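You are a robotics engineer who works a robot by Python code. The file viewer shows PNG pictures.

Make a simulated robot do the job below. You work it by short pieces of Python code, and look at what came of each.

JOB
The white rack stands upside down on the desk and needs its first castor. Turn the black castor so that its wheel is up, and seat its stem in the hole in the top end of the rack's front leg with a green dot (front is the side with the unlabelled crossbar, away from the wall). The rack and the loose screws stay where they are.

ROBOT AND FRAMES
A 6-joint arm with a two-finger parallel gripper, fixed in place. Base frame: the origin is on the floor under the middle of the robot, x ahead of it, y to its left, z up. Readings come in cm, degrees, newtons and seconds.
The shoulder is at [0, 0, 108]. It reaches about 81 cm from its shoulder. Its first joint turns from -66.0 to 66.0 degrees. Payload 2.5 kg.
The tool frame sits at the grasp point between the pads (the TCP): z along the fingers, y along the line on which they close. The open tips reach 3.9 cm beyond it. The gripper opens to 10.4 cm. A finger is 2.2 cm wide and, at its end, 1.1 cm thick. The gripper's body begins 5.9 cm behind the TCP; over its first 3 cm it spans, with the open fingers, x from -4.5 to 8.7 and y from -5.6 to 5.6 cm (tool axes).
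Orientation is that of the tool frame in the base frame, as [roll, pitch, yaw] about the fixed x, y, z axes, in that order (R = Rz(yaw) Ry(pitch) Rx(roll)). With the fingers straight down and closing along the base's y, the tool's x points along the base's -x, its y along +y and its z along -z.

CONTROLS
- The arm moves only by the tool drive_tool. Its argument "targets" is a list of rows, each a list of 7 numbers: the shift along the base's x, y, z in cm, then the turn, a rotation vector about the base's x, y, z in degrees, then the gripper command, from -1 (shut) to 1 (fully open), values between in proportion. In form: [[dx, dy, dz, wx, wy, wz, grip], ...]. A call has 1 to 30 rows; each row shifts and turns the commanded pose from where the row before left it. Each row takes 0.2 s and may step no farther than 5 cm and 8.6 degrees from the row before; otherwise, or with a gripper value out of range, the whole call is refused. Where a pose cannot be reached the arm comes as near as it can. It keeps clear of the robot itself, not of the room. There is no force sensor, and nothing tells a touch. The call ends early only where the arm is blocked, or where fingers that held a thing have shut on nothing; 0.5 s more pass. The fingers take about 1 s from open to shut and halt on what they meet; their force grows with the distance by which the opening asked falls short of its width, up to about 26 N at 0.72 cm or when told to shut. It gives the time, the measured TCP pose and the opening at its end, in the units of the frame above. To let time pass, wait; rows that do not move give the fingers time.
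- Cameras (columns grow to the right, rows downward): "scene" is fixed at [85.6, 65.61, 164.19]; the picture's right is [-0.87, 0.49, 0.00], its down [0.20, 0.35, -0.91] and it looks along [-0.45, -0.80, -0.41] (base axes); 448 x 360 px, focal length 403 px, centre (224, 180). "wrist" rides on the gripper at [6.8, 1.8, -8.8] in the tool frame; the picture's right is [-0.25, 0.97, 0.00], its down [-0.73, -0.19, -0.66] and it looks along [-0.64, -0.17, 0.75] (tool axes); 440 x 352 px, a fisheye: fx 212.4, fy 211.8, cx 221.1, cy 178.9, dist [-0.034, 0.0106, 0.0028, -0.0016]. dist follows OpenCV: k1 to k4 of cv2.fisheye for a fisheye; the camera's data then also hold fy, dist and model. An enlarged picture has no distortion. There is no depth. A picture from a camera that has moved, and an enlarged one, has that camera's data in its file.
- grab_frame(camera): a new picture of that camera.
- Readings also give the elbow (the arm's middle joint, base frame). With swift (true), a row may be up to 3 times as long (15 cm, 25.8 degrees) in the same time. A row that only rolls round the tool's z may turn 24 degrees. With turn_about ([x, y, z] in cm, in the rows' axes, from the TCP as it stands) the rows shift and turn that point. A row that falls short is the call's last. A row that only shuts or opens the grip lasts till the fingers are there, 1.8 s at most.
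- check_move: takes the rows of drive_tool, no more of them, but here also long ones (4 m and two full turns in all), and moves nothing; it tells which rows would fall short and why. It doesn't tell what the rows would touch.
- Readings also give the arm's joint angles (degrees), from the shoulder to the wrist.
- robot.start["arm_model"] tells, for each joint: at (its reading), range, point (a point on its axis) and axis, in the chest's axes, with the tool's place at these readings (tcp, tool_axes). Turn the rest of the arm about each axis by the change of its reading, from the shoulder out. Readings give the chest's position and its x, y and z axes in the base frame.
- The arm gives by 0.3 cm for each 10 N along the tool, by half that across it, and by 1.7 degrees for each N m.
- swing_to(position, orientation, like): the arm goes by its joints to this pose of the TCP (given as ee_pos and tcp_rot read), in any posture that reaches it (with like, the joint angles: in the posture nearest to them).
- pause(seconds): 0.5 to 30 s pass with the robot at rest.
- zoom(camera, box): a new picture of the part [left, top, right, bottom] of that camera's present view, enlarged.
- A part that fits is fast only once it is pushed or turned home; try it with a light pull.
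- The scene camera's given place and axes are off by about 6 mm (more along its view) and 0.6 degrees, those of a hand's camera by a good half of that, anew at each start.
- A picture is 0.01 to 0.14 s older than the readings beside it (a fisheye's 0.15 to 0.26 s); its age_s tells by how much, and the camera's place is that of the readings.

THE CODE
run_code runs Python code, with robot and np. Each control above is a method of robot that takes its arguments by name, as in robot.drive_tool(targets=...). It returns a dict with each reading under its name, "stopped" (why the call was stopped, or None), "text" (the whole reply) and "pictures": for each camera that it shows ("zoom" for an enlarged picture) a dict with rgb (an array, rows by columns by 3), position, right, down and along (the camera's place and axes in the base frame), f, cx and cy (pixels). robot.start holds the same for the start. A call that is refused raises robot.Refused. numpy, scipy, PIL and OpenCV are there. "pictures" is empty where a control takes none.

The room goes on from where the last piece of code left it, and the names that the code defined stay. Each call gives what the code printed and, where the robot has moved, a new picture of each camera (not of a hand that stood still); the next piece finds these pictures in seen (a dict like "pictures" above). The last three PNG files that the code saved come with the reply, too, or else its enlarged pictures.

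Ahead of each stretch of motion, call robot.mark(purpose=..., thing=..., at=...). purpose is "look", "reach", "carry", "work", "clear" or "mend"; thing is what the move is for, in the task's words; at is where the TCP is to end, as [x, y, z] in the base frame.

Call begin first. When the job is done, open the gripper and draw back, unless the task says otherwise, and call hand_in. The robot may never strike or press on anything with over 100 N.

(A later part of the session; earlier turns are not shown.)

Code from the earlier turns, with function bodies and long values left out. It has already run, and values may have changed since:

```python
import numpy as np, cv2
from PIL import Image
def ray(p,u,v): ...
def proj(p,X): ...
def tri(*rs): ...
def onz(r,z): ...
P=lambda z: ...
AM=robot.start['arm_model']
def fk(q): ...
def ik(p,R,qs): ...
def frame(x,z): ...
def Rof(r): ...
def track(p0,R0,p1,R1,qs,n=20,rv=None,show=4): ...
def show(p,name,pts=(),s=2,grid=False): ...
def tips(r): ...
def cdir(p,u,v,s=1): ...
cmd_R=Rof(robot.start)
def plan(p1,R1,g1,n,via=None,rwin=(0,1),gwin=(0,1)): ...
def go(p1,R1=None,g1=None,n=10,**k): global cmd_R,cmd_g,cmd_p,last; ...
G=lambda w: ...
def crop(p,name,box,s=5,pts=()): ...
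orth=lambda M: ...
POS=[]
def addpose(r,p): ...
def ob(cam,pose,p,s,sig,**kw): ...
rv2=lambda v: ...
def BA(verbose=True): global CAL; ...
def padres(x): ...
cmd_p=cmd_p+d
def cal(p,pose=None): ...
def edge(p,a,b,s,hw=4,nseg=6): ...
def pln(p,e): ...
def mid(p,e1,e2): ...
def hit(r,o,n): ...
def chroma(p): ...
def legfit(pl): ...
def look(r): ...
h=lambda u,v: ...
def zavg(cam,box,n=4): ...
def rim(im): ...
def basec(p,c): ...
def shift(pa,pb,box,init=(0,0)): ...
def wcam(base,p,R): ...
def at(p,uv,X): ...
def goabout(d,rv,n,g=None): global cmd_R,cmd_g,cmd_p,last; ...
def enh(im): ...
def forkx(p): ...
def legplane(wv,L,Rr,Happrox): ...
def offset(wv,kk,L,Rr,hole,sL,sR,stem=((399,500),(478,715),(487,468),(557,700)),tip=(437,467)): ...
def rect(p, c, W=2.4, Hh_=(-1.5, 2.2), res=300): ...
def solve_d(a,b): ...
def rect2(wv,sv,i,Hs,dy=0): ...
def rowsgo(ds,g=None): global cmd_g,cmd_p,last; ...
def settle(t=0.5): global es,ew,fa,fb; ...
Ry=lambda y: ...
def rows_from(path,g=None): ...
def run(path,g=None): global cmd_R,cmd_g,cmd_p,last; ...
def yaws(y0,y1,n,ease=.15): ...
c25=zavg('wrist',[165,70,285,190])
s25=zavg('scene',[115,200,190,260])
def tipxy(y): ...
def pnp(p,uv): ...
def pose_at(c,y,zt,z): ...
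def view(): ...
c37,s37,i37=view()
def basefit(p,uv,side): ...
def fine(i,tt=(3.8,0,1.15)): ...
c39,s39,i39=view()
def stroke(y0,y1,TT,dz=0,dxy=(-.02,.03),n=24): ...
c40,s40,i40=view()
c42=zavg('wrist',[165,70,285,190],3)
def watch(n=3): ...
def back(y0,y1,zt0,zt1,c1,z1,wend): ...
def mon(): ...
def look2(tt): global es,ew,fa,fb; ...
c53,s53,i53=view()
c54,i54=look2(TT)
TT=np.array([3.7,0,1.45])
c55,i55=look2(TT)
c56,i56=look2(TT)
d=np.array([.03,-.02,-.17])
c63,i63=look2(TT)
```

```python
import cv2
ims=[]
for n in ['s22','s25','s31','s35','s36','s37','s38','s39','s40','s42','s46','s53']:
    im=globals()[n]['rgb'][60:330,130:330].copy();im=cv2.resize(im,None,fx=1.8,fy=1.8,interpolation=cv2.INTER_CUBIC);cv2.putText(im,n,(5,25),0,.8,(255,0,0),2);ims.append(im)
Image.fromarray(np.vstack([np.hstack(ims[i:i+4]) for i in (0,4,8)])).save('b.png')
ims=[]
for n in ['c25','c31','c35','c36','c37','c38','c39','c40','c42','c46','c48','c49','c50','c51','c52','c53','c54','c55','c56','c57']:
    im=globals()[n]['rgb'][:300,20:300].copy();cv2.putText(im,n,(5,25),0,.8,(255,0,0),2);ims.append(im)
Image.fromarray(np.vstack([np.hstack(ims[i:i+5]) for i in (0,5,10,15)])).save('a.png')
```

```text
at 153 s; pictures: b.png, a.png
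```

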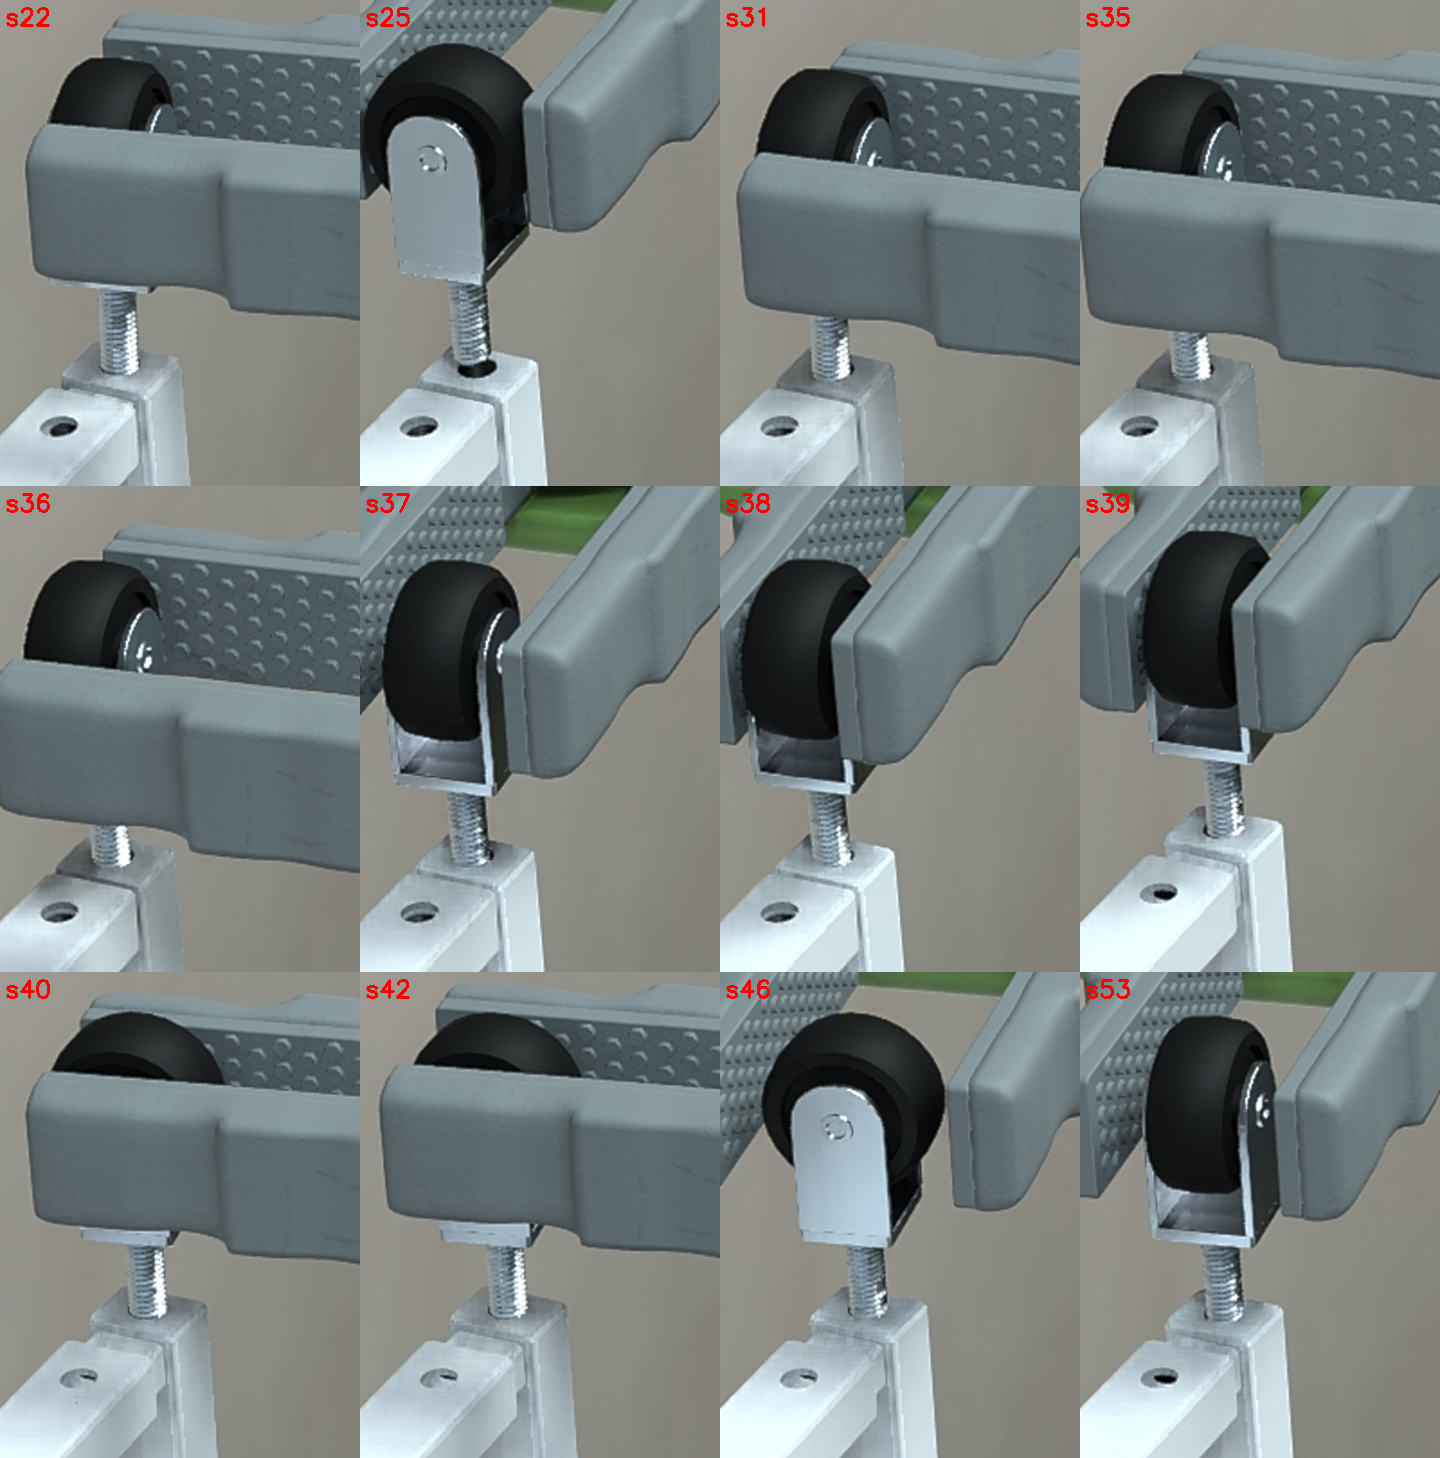

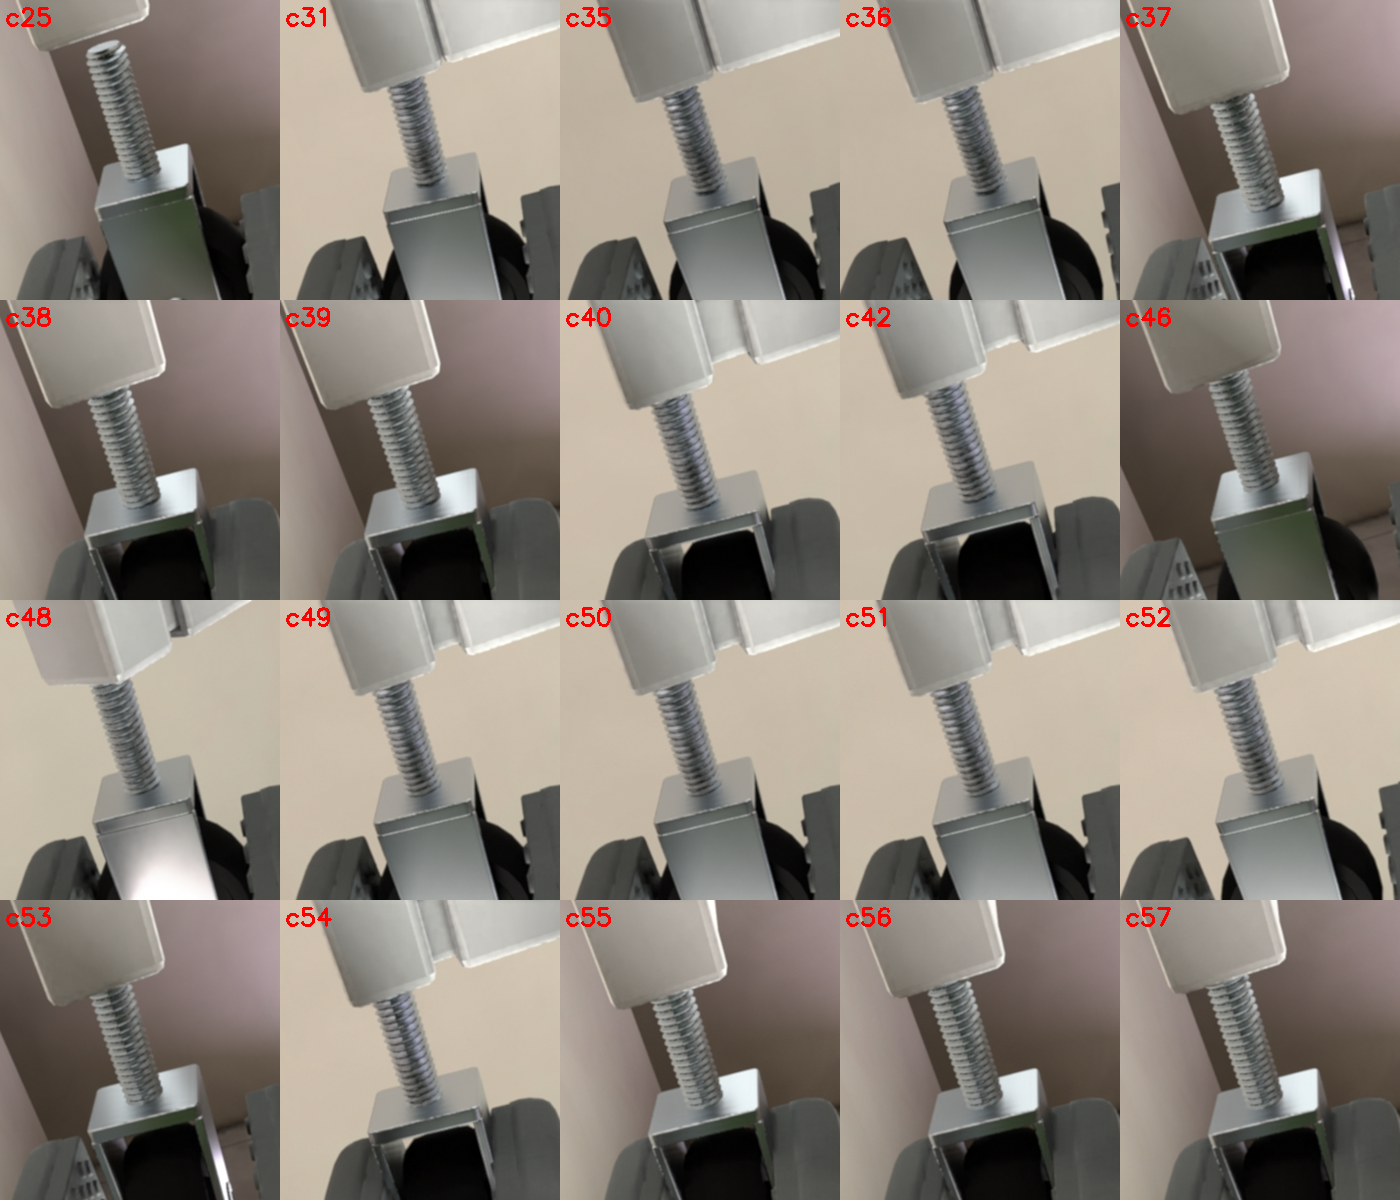

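```python
ims=[]
for n in ['c39','c40','c54','c55']:
    im=globals()[n]['rgb'][70:250,90:220].copy();im=cv2.resize(im,None,fx=3,fy=3,interpolation=cv2.INTER_CUBIC);cv2.putText(im,n,(5,25),0,.8,(255,0,0),2);ims.append(im)
im2=cv2.resize(s25['rgb'][235:315,150:230],None,fx=6.75,fy=6.75,interpolation=cv2.INTER_CUBIC)
im2=(255*(im2/255.)**.6).astype(np.uint8)
im3=cv2.resize(c25['rgb'][20:200,70:230],None,fx=3,fy=3,interpolation=cv2.INTER_CUBIC)
top=np.hstack(ims);bot=np.zeros_like(top);b=np.hstack([im2,im3]);bot[:,:b.shape[1]]=b
Image.fromarray(np.vstack([top,bot])).save('a.png')
zz=zavg('scene',[0,180,224,360],3);show(zz,'b.png')
zq=zavg('scene',[115,235,190,295],3);show(zq,'c.png')
```

```text
at 153 s; pictures: a.png, b.png, c.png
```

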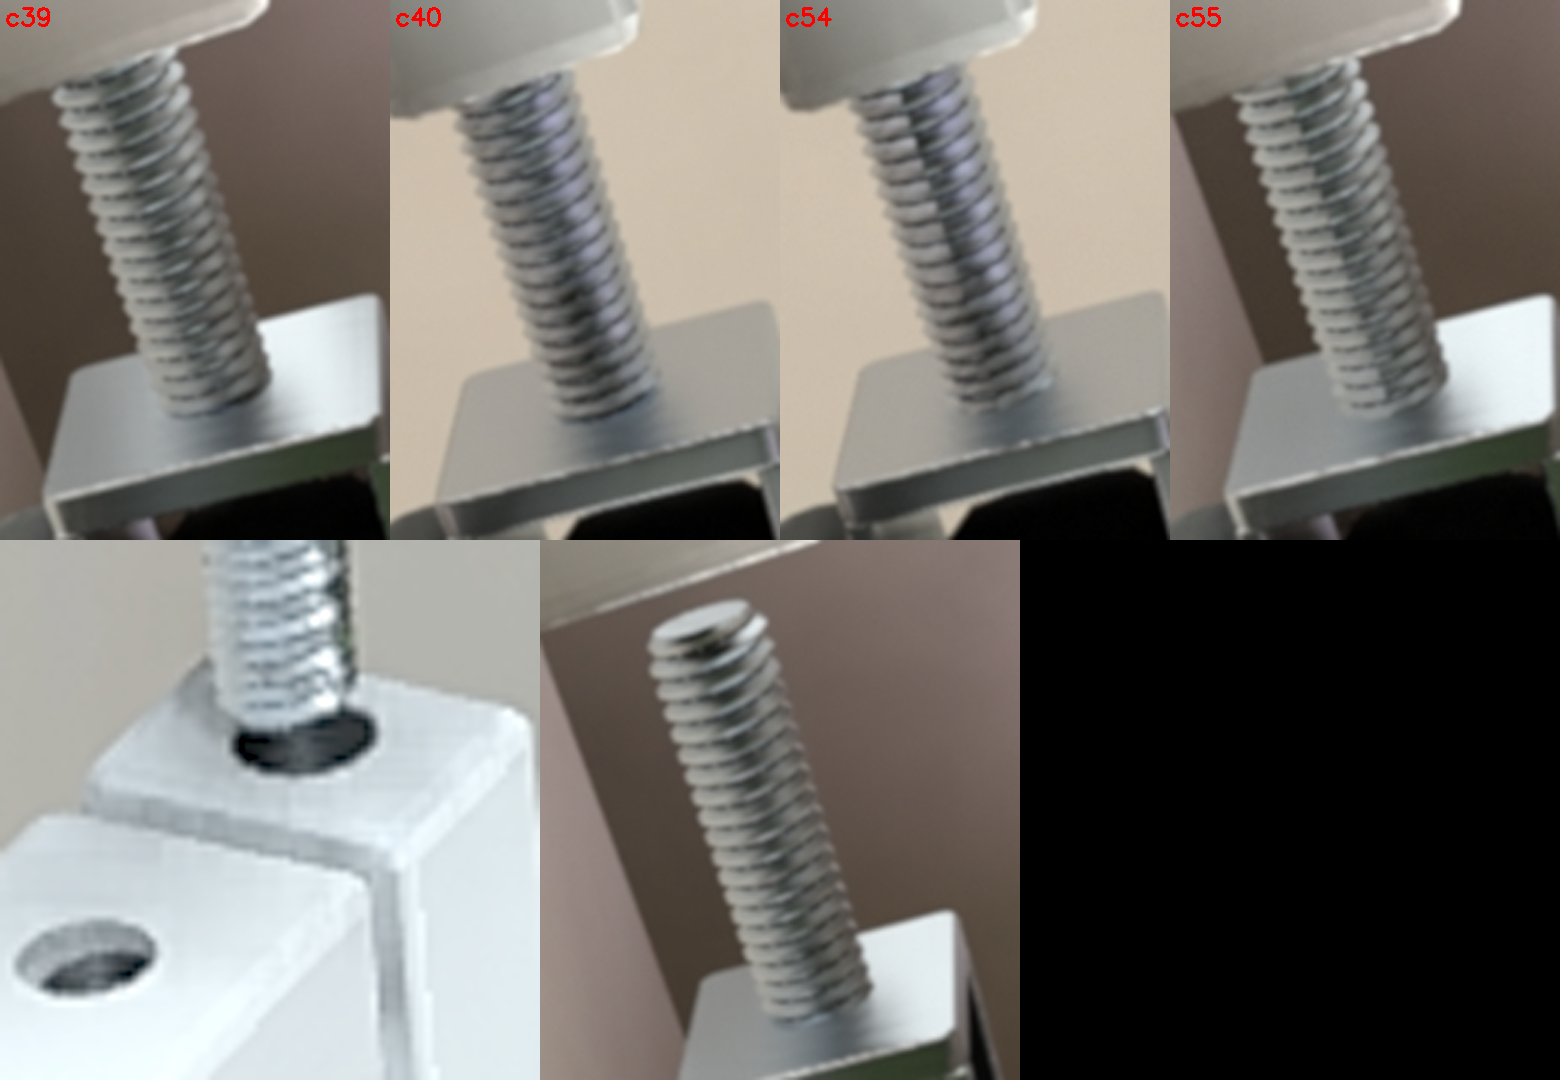

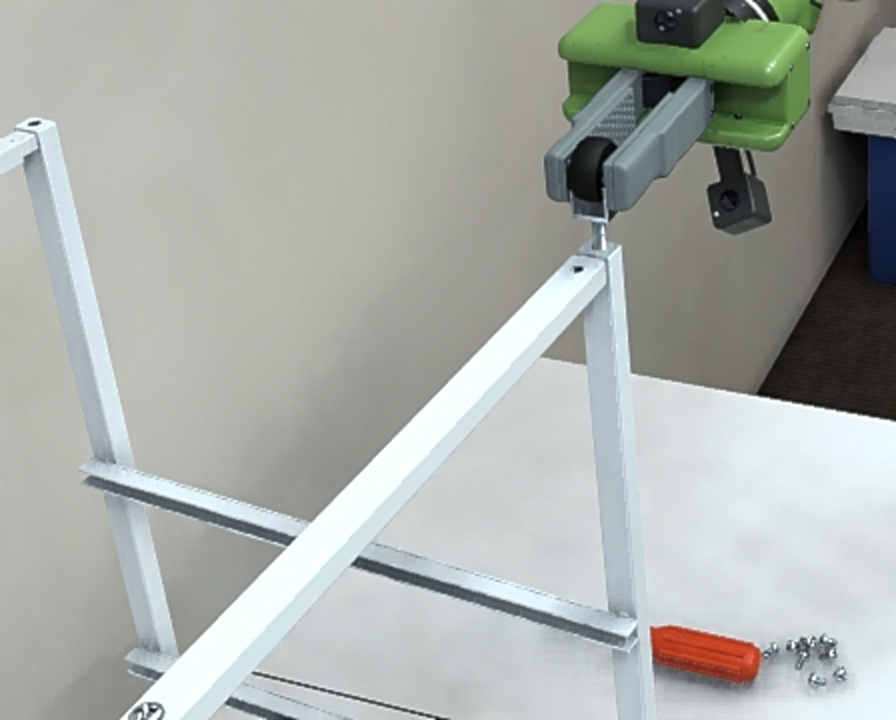

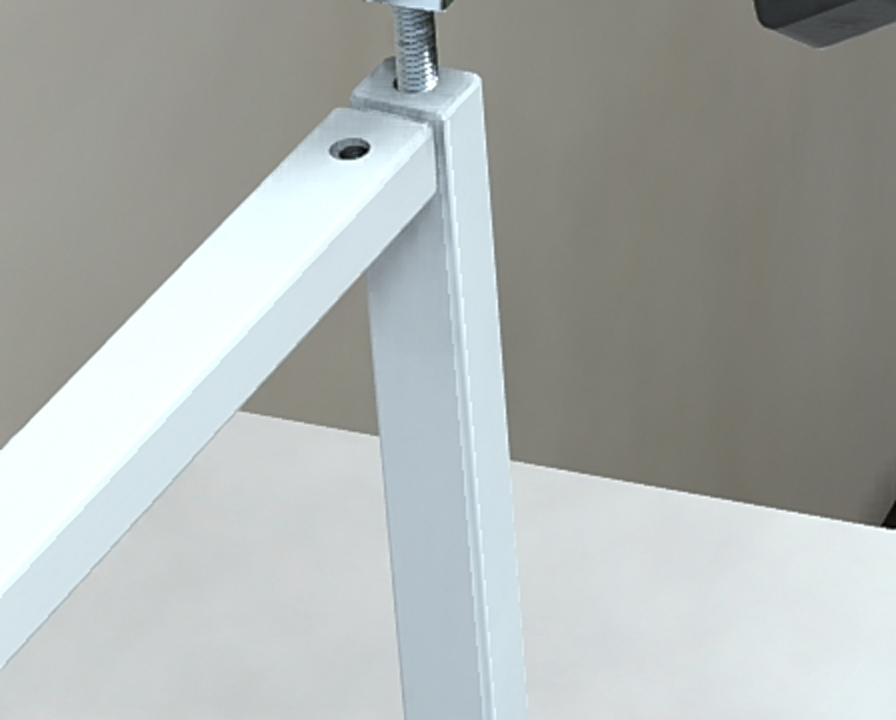

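```python
def rgbof(x):
    return x['rgb'] if 'rgb' in x else P(x)['rgb']
ims=[]
for n in ['S0','W0','z1','z2','z3','za','zb','zc','zd','ze','zf','c1','f1','s1','c2','c3','c4','s2','c5','s3','c6','c7','s4','s5','c9','zz','ze2','zz2','ze3','ze4']:
    try: im=cv2.resize(rgbof(globals()[n]),(300,240),interpolation=cv2.INTER_AREA)
    except Exception as e: im=np.zeros((240,300,3),np.uint8)
    cv2.putText(im,n,(5,25),0,.8,(255,0,0),2);ims.append(im)
Image.fromarray(np.vstack([np.hstack(ims[i:i+5]) for i in range(0,30,5)])).save('a.png')
zq=zavg('wrist',[70,0,230,128],3);show(zq,'c.png')
```

```text
at 153 s; pictures: a.png, c.png
```

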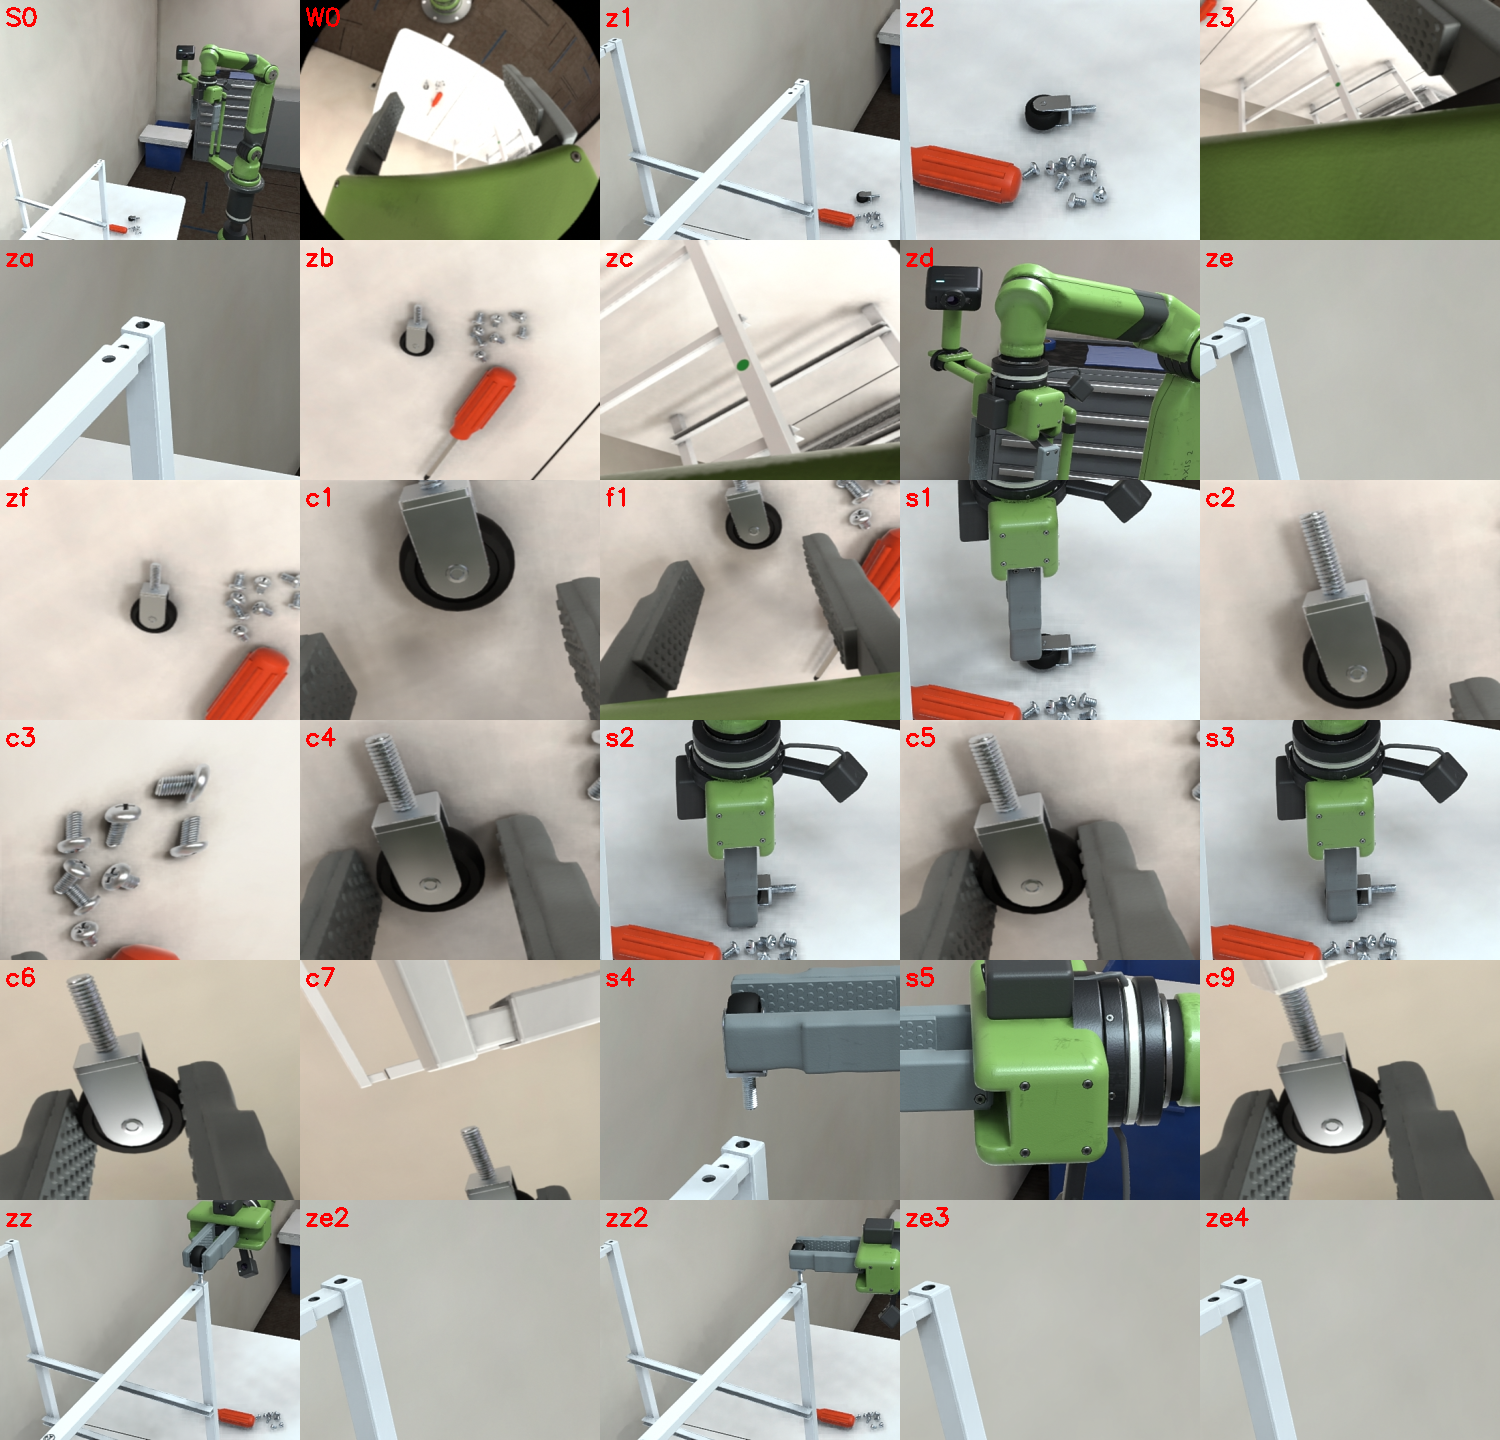

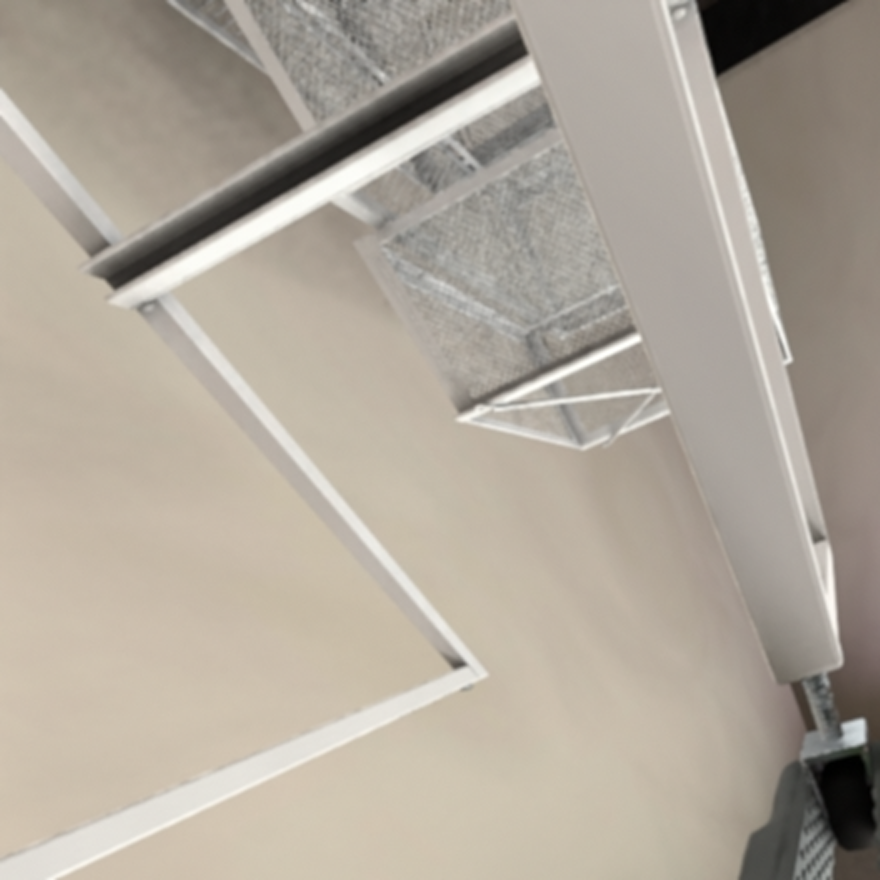

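```python
print([ (j['at'],j['range']) for j in AM['joints']] if 'joints' in AM else AM)
T0=cmd_p+cmd_R@TT
path=[(T0-Ry(y)@TT,Ry(y)) for y in np.arange(40,-81,-5)]
rows=rows_from(path,None)
print(robot.check_move(targets=rows)['text'])
```

```text
{'at': [6.65, -7.62, 0.0, 86.24, -44.78, 126.6, -51.46], 'range': [[-64.0, 64.0], [-84.0, 118.0], [0.0, 0.0], [2.0, 147.0], [-164.0, 164.0], [-164.0, 164.0], [-172.0, 172.0]], 'point': [[0.0, 0.0, -11.5], [0.0, 0.0, 0.0], [-1.3, 0.15, 9.81], [-1.65, 0.19, 33.07], [6.23, -0.73, 37.46], [24.1, -2.81, 41.08], [24.11, -2.8, 34.68]], 'axis': [[0.0, 0.0, -1.0], [0.1158, 0.9933, 0.0], [0.0, 0.0, 0.0], [0.1158, 0.9933, 0.0], [0.9738, -0.1135, 0.1972], [0.6777, 0.5398, -0.4994], [0.0005, 0.0009, -1.0]], 'slides': [False, False, False, False, False, False, False], 'tcp': [24.11, -2.79, 20.23], 'tool_axes': [[-1.0, 0.0003, -0.0005], [0.0003, 1.0, 0.0009], [0.0005, 0.0009, -1.0]]}
would fall short: row 19, 20, 21, 22, 23, 24, 25 (row 19: the arm is stretched; short by 0.3 cm and 5.0 degrees; no clear posture reaches the last pose from here)
at 153 s; pictures: scene, wrist
```

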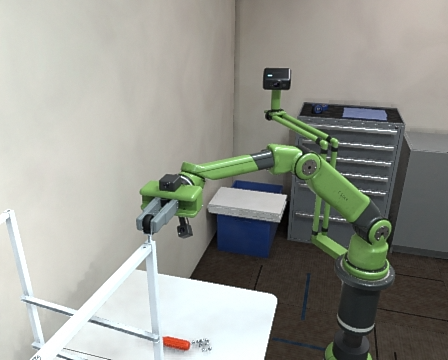

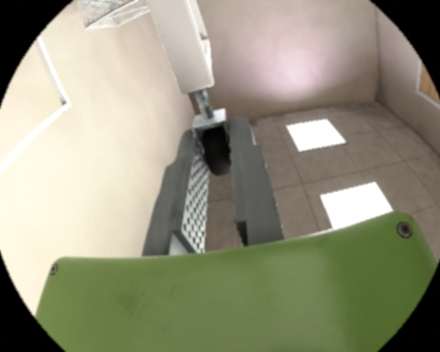

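```python
stroke(45,-40,TT,dz=-.25,dxy=(0,-.16),n=20)
c64,i64=look2(TT)
```

```text
None 157.2 [65.66, 8.06, 130.58] 1.71 [-23.4, 50.7, 0.0, 37.3, 111.6, -74.8, -71.2] cmd tip [ 67.15    6.995 126.42 ]
err tool [-0.11  -0.142  0.064] [-0.036 -0.181  0.108] [-0.    -0.4    0.005]
pose 63 [ 65.576   8.086 130.534] [65.66, 8.06, 130.57] [-0.039  0.073 -0.077]
e wrist [-0.766 -0.643  0.   ] e scene [-0.953  0.302  0.   ]
at 158 s; pictures: scene, wrist, c.png, a.png
```

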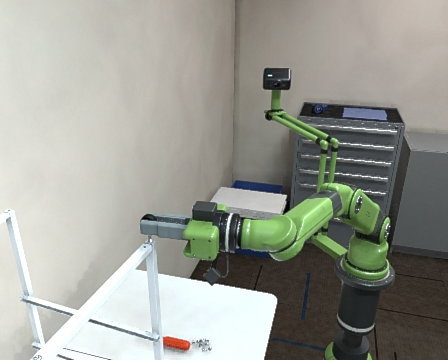

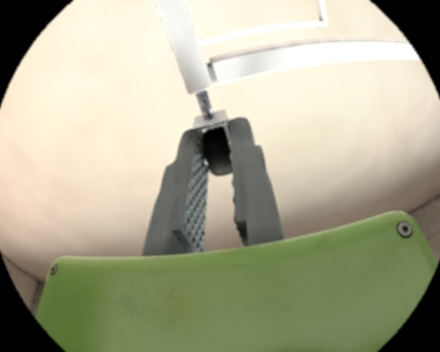

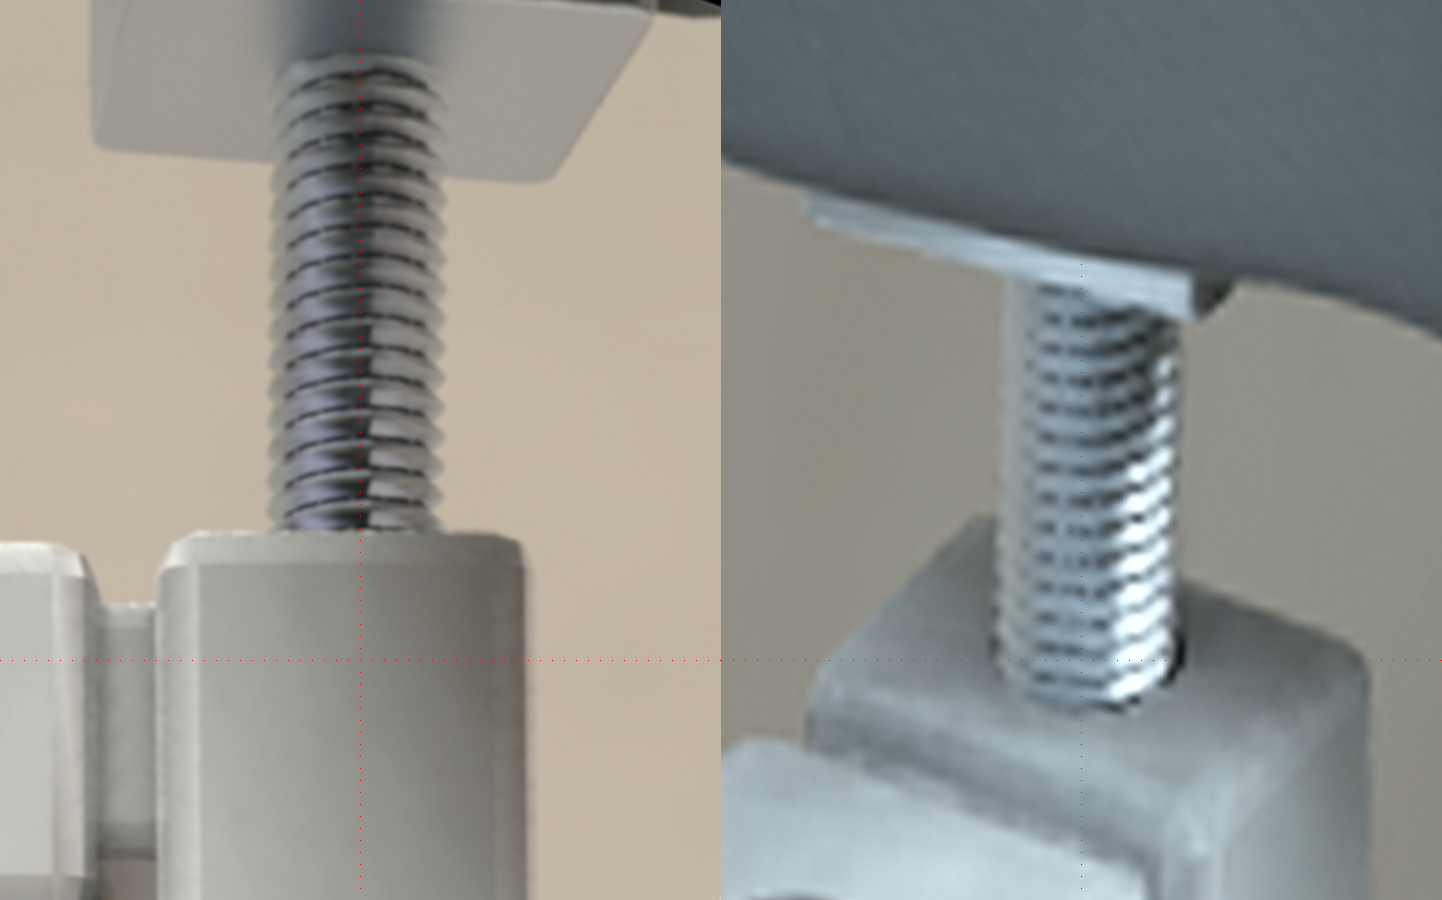

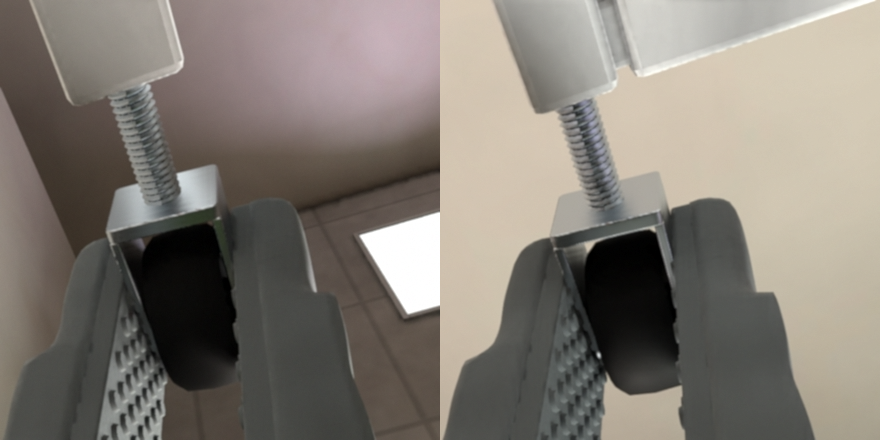

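```python
ims=[]
for n in ['c40','c54','c64']:
    wv=cal(globals()[n],i64);p,R=POS[i64];a,_,_,_=rect(wv,p+R@np.array(TT));a=a[:800,80:600].copy();cv2.putText(a,n,(5,25),0,.8,(255,0,0),2);ims.append(a)
    g=a.astype(float);k=g[...,0]-g[...,2]
    out=[]
    for x0,x1 in ((130,175),(375,410)):
        pr=k[:,x0:x1].mean(1);d=np.gradient(cv2.GaussianBlur(pr[:,None],(1,0),0,sigmaY=2)[:,0])
        y1=100+np.argmax(d[100:260]);y2=450+np.argmin(d[450:620]);out.append((y1,y2,y2-y1))
    print(n,out)
Image.fromarray(np.hstack(ims)).save('a.png')
```

```text
c40 [(np.int64(168), np.int64(555), np.int64(387)), (np.int64(188), np.int64(555), np.int64(367))]
c54 [(np.int64(181), np.int64(559), np.int64(378)), (np.int64(199), np.int64(562), np.int64(363))]
c64 [(np.int64(161), np.int64(531), np.int64(370)), (np.int64(181), np.int64(533), np.int64(352))]
at 158 s; pictures: a.png
```

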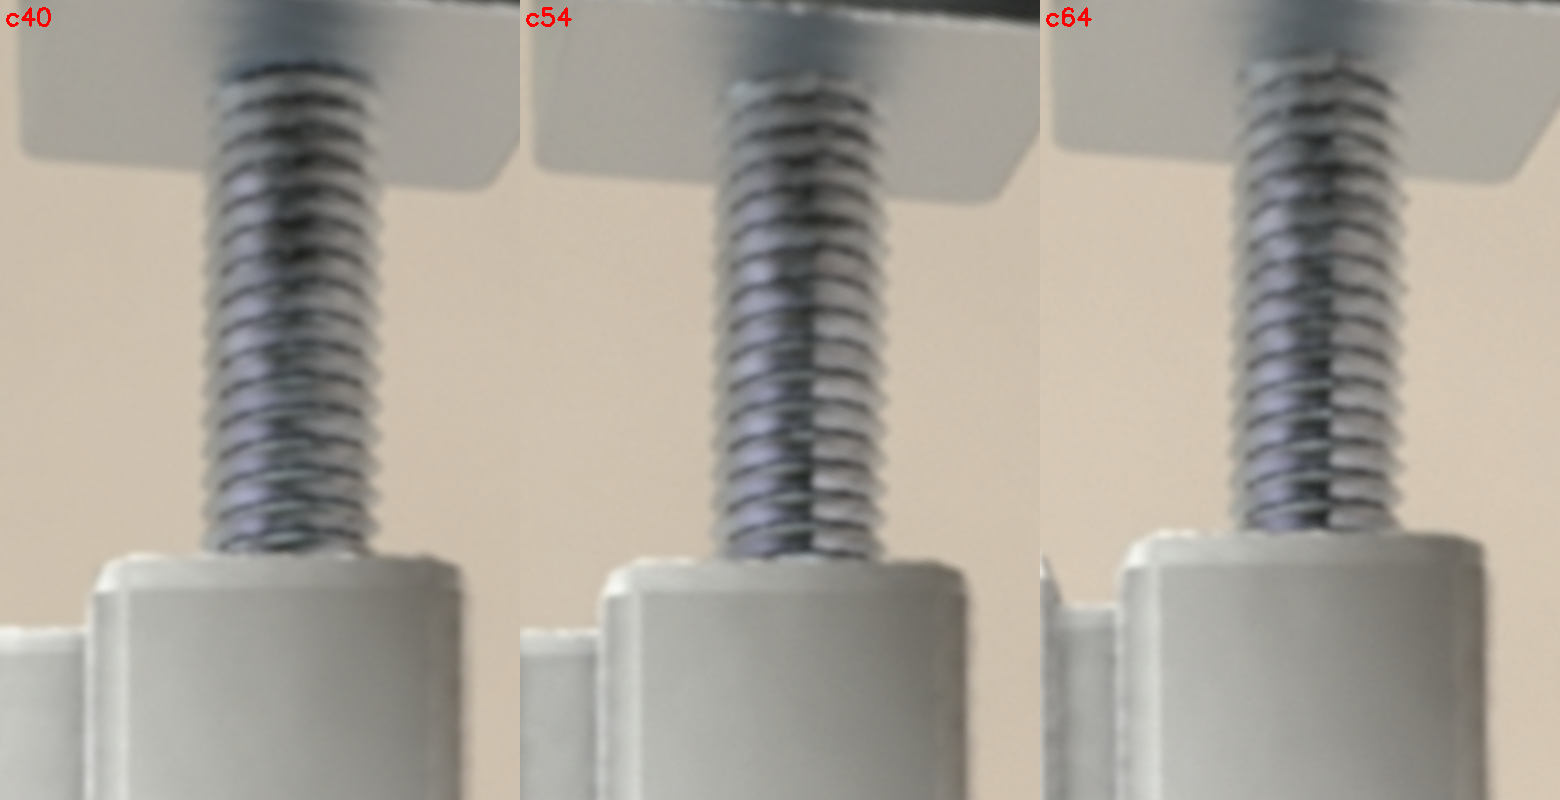

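```python
def depth(c,i):
    wv=cal(c,i);p,R=POS[i];a,_,_,_=rect(wv,p+R@np.array(TT));a=a[:800,80:600].astype(float);k=a[...,0]-a[...,2];out=[]
    for x0,x1 in ((130,175),(375,410)):
        pr=k[:,x0:x1].mean(1);d=np.gradient(cv2.GaussianBlur(pr[:,None],(1,0),0,sigmaY=2)[:,0])
        y1=100+np.argmax(d[100:260]);y2=420+np.argmin(d[420:640]);out.append((int(y1),int(y2),int(y2-y1)))
    print(out,np.mean([o[2] for o in out]))
robot.pause(seconds=2)
c65,i65=look2(TT);depth(c64,i64);depth(c65,i65)
Image.fromarray(np.vstack([np.hstack([c['rgb'] for c in row]) for row in ((c39,c40,c42),(c54,c55,c56),(c63,c64,c65))])).save('a.png')
```

```text
pose 64 [ 65.576   8.086 130.535] [65.66, 8.06, 130.57] [-0.04   0.072  0.019]
e wrist [-0.767 -0.642  0.   ] e scene [-0.953  0.302  0.   ]
[(161, 531, 370), (181, 533, 352)] 361.0
[(162, 532, 370), (178, 532, 354)] 362.0
at 160 s; pictures: scene, wrist, c.png, a.png
```

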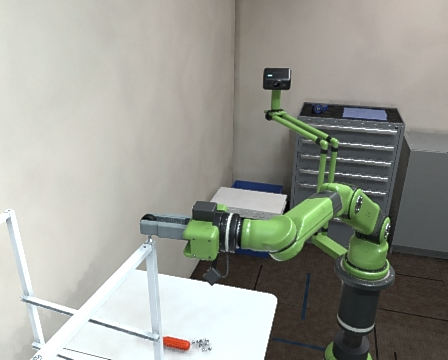

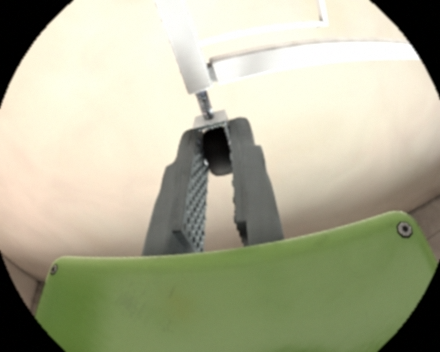

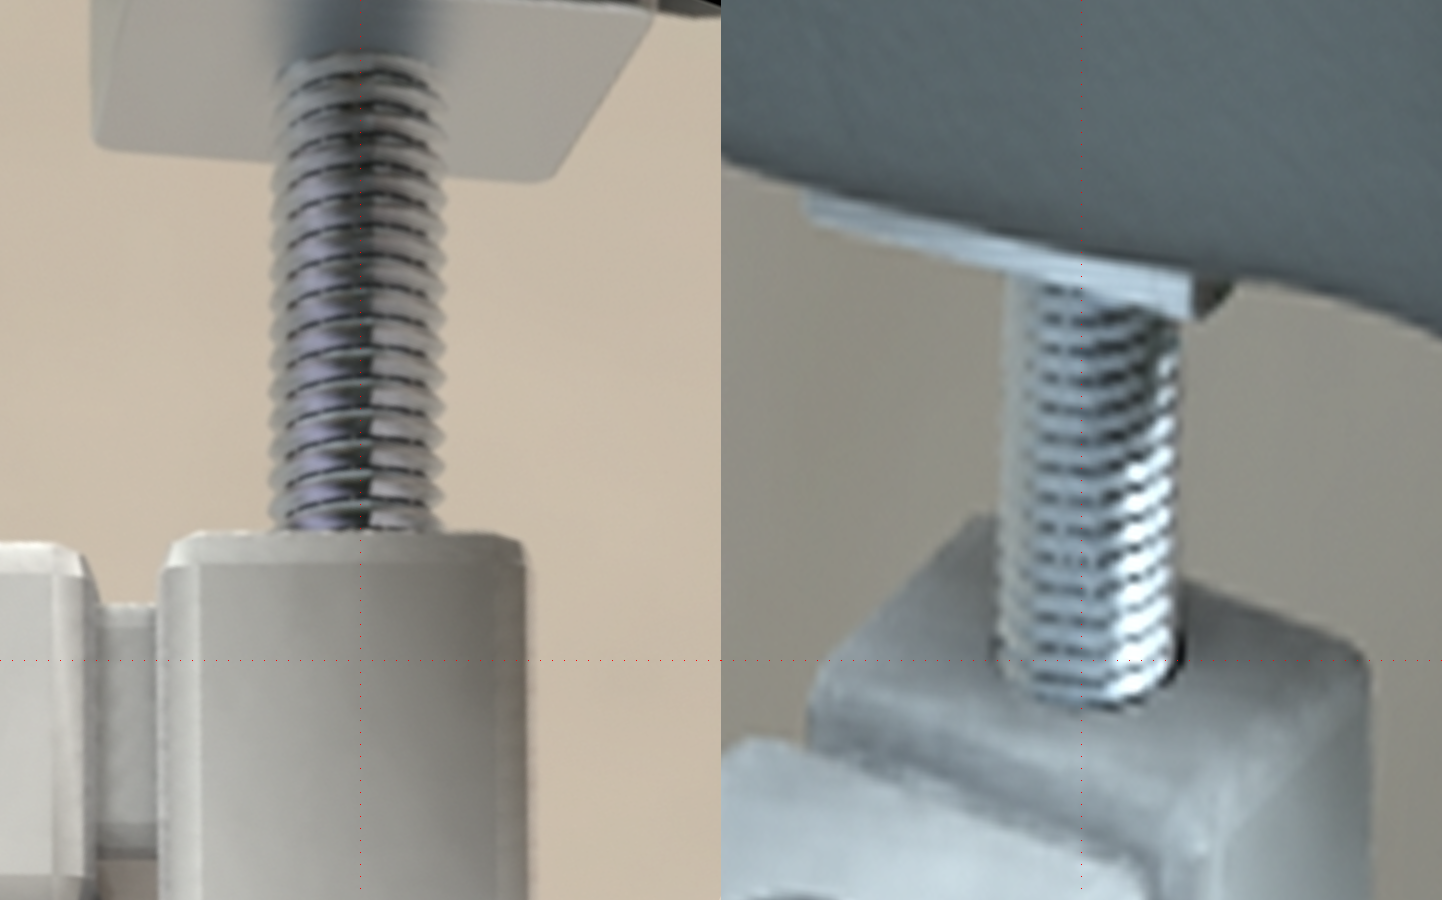

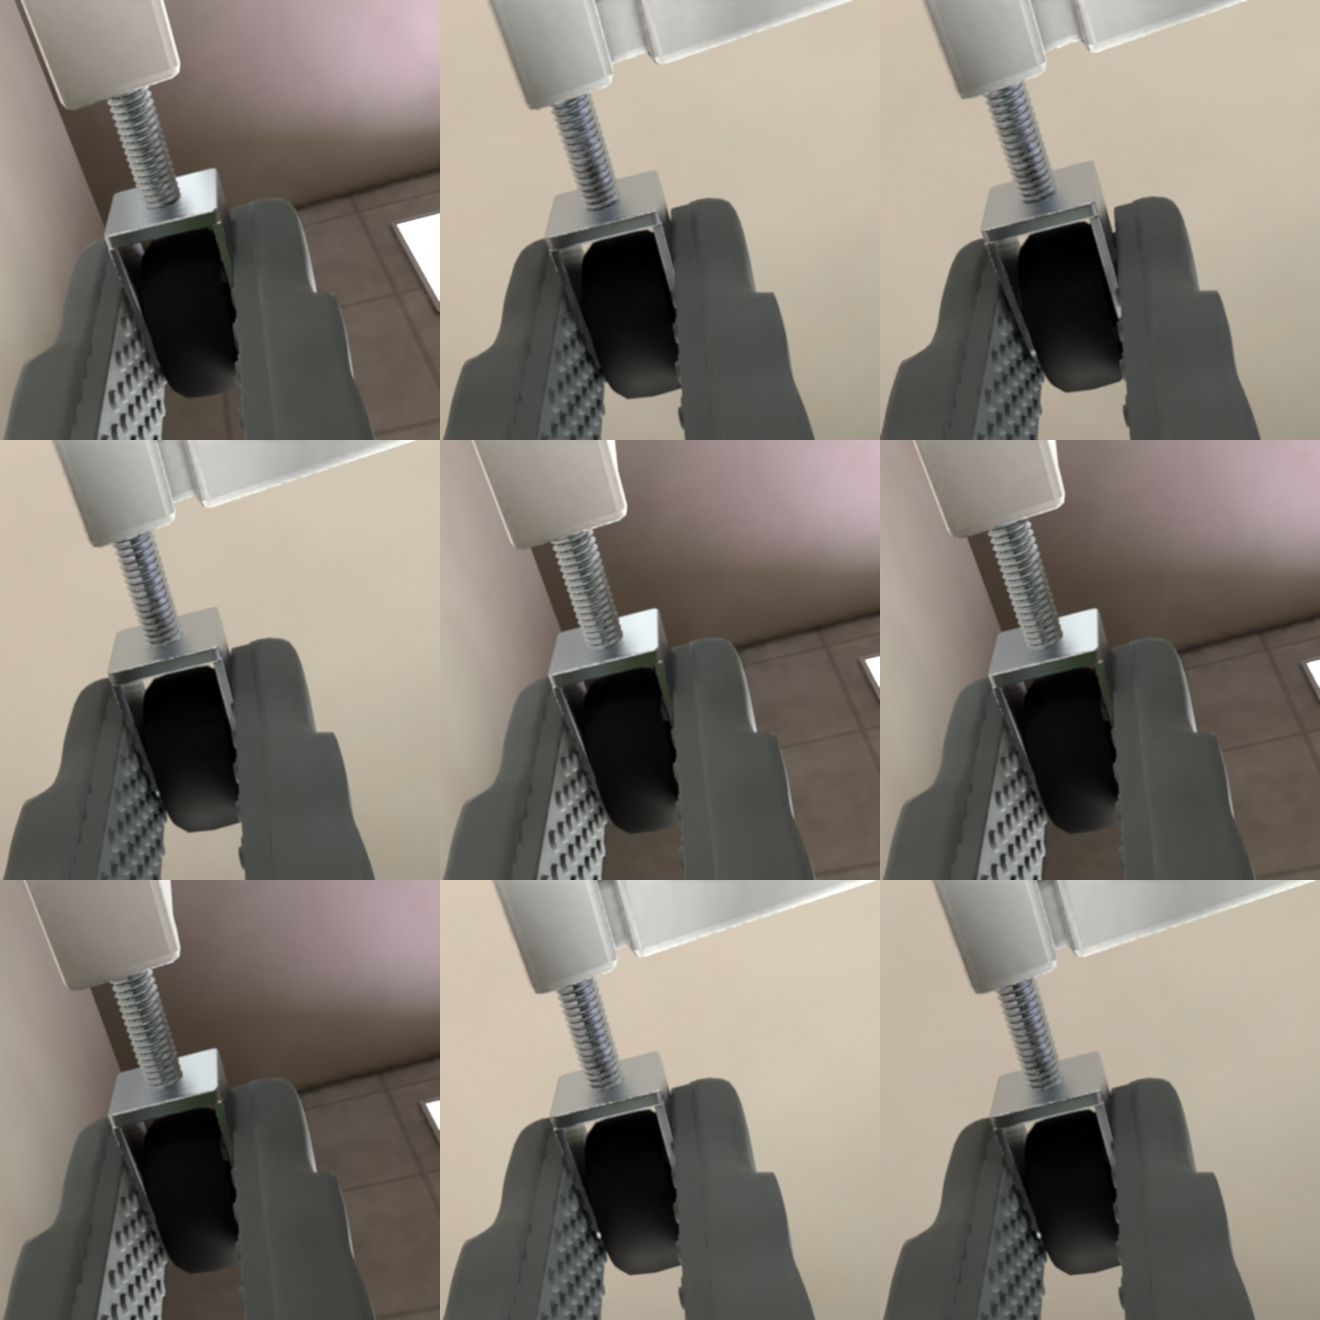

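```python
def rectc(c,i=None):
    i=i64 if i is None else i
    wv=cal(c,i);p,R=POS[i];return rect(wv,p+R@np.array(TT))[0].astype(float)
def edge(pr,lo,hi,sign):
    d=sign*np.gradient(cv2.GaussianBlur(pr[:,None],(1,0),0,sigmaY=2.5)[:,0]);j=lo+np.argmax(d[lo:hi]);w=np.clip(d[j-8:j+9]-.3*d[j],0,None);return float((w*np.arange(j-8,j+9)).sum()/w.sum())
for n in ['c40','c42','c54','c64','c65']:
    a=rectc(globals()[n]);k=(a[...,0]-a[...,2]);print(a.shape,end=' ')
    # leg sides below the crossbar
    H_=a.shape[0];rows=slice(H_-60,H_-5)
    L=edge(k[rows].mean(0),120,220,-1);Rr=edge(k[rows].mean(0),480,580,1)
    yb=edge(k[:,210:255].mean(1),100,260,1);yb2=edge(k[:,460:500].mean(1),100,260,1)
    yt=edge(k[:,215:255].mean(1),450,640,-1);yt2=edge(k[:,460:490].mean(1),450,640,-1)
    r0=int(yb)-45
    BL=edge(k[r0:r0+20].mean(0),50,130,-1);BR=edge(k[r0:r0+20].mean(0),520,660,1)
    sl=edge(k[250:500].mean(0),240,310,-1);sr=edge(k[250:500].mean(0),410,490,1)
    print(n,'leg %.1f %.1f w %.1f'%(L,Rr,Rr-L),'base w %.1f'%(BR-BL),'stem %.1f w %.1f'%((sl+sr)/2,sr-sl),'gap %.1f'%((yt+yt2-yb-yb2)/2))
Image.fromarray(np.hstack([rectc(c) for c in (c54,c64)]).astype(np.uint8)).save('a.png')
Image.fromarray(np.hstack([rectc(c)[:800,100:650] for c in (c37,c53,c63)]).astype(np.uint8)).save('b.png')
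```

```text
(1110, 721, 3) code111:5: RuntimeWarning: invalid value encountered in scalar divide
  d=sign*np.gradient(cv2.GaussianBlur(pr[:,None],(1,0),0,sigmaY=2.5)[:,0]);j=lo+np.argmax(d[lo:hi]);w=np.clip(d[j-8:j+9]-.3*d[j],0,None);return float((w*np.arange(j-8,j+9)).sum()/w.sum())
c40 leg nan nan w nan base w 505.3 stem 371.1 w 171.4 gap 377.2
(1110, 721, 3) c42 leg nan nan w nan base w 506.0 stem 378.6 w 172.6 gap 383.2
(1110, 721, 3) c54 leg nan nan w nan base w 497.2 stem 358.1 w 167.7 gap 369.5
(1110, 721, 3) c64 leg nan nan w nan base w 495.5 stem 355.5 w 166.6 gap 360.8
(1110, 721, 3) c65 leg nan nan w nan base w 494.8 stem 356.3 w 167.5 gap 361.3
at 160 s; pictures: a.png, b.png
```

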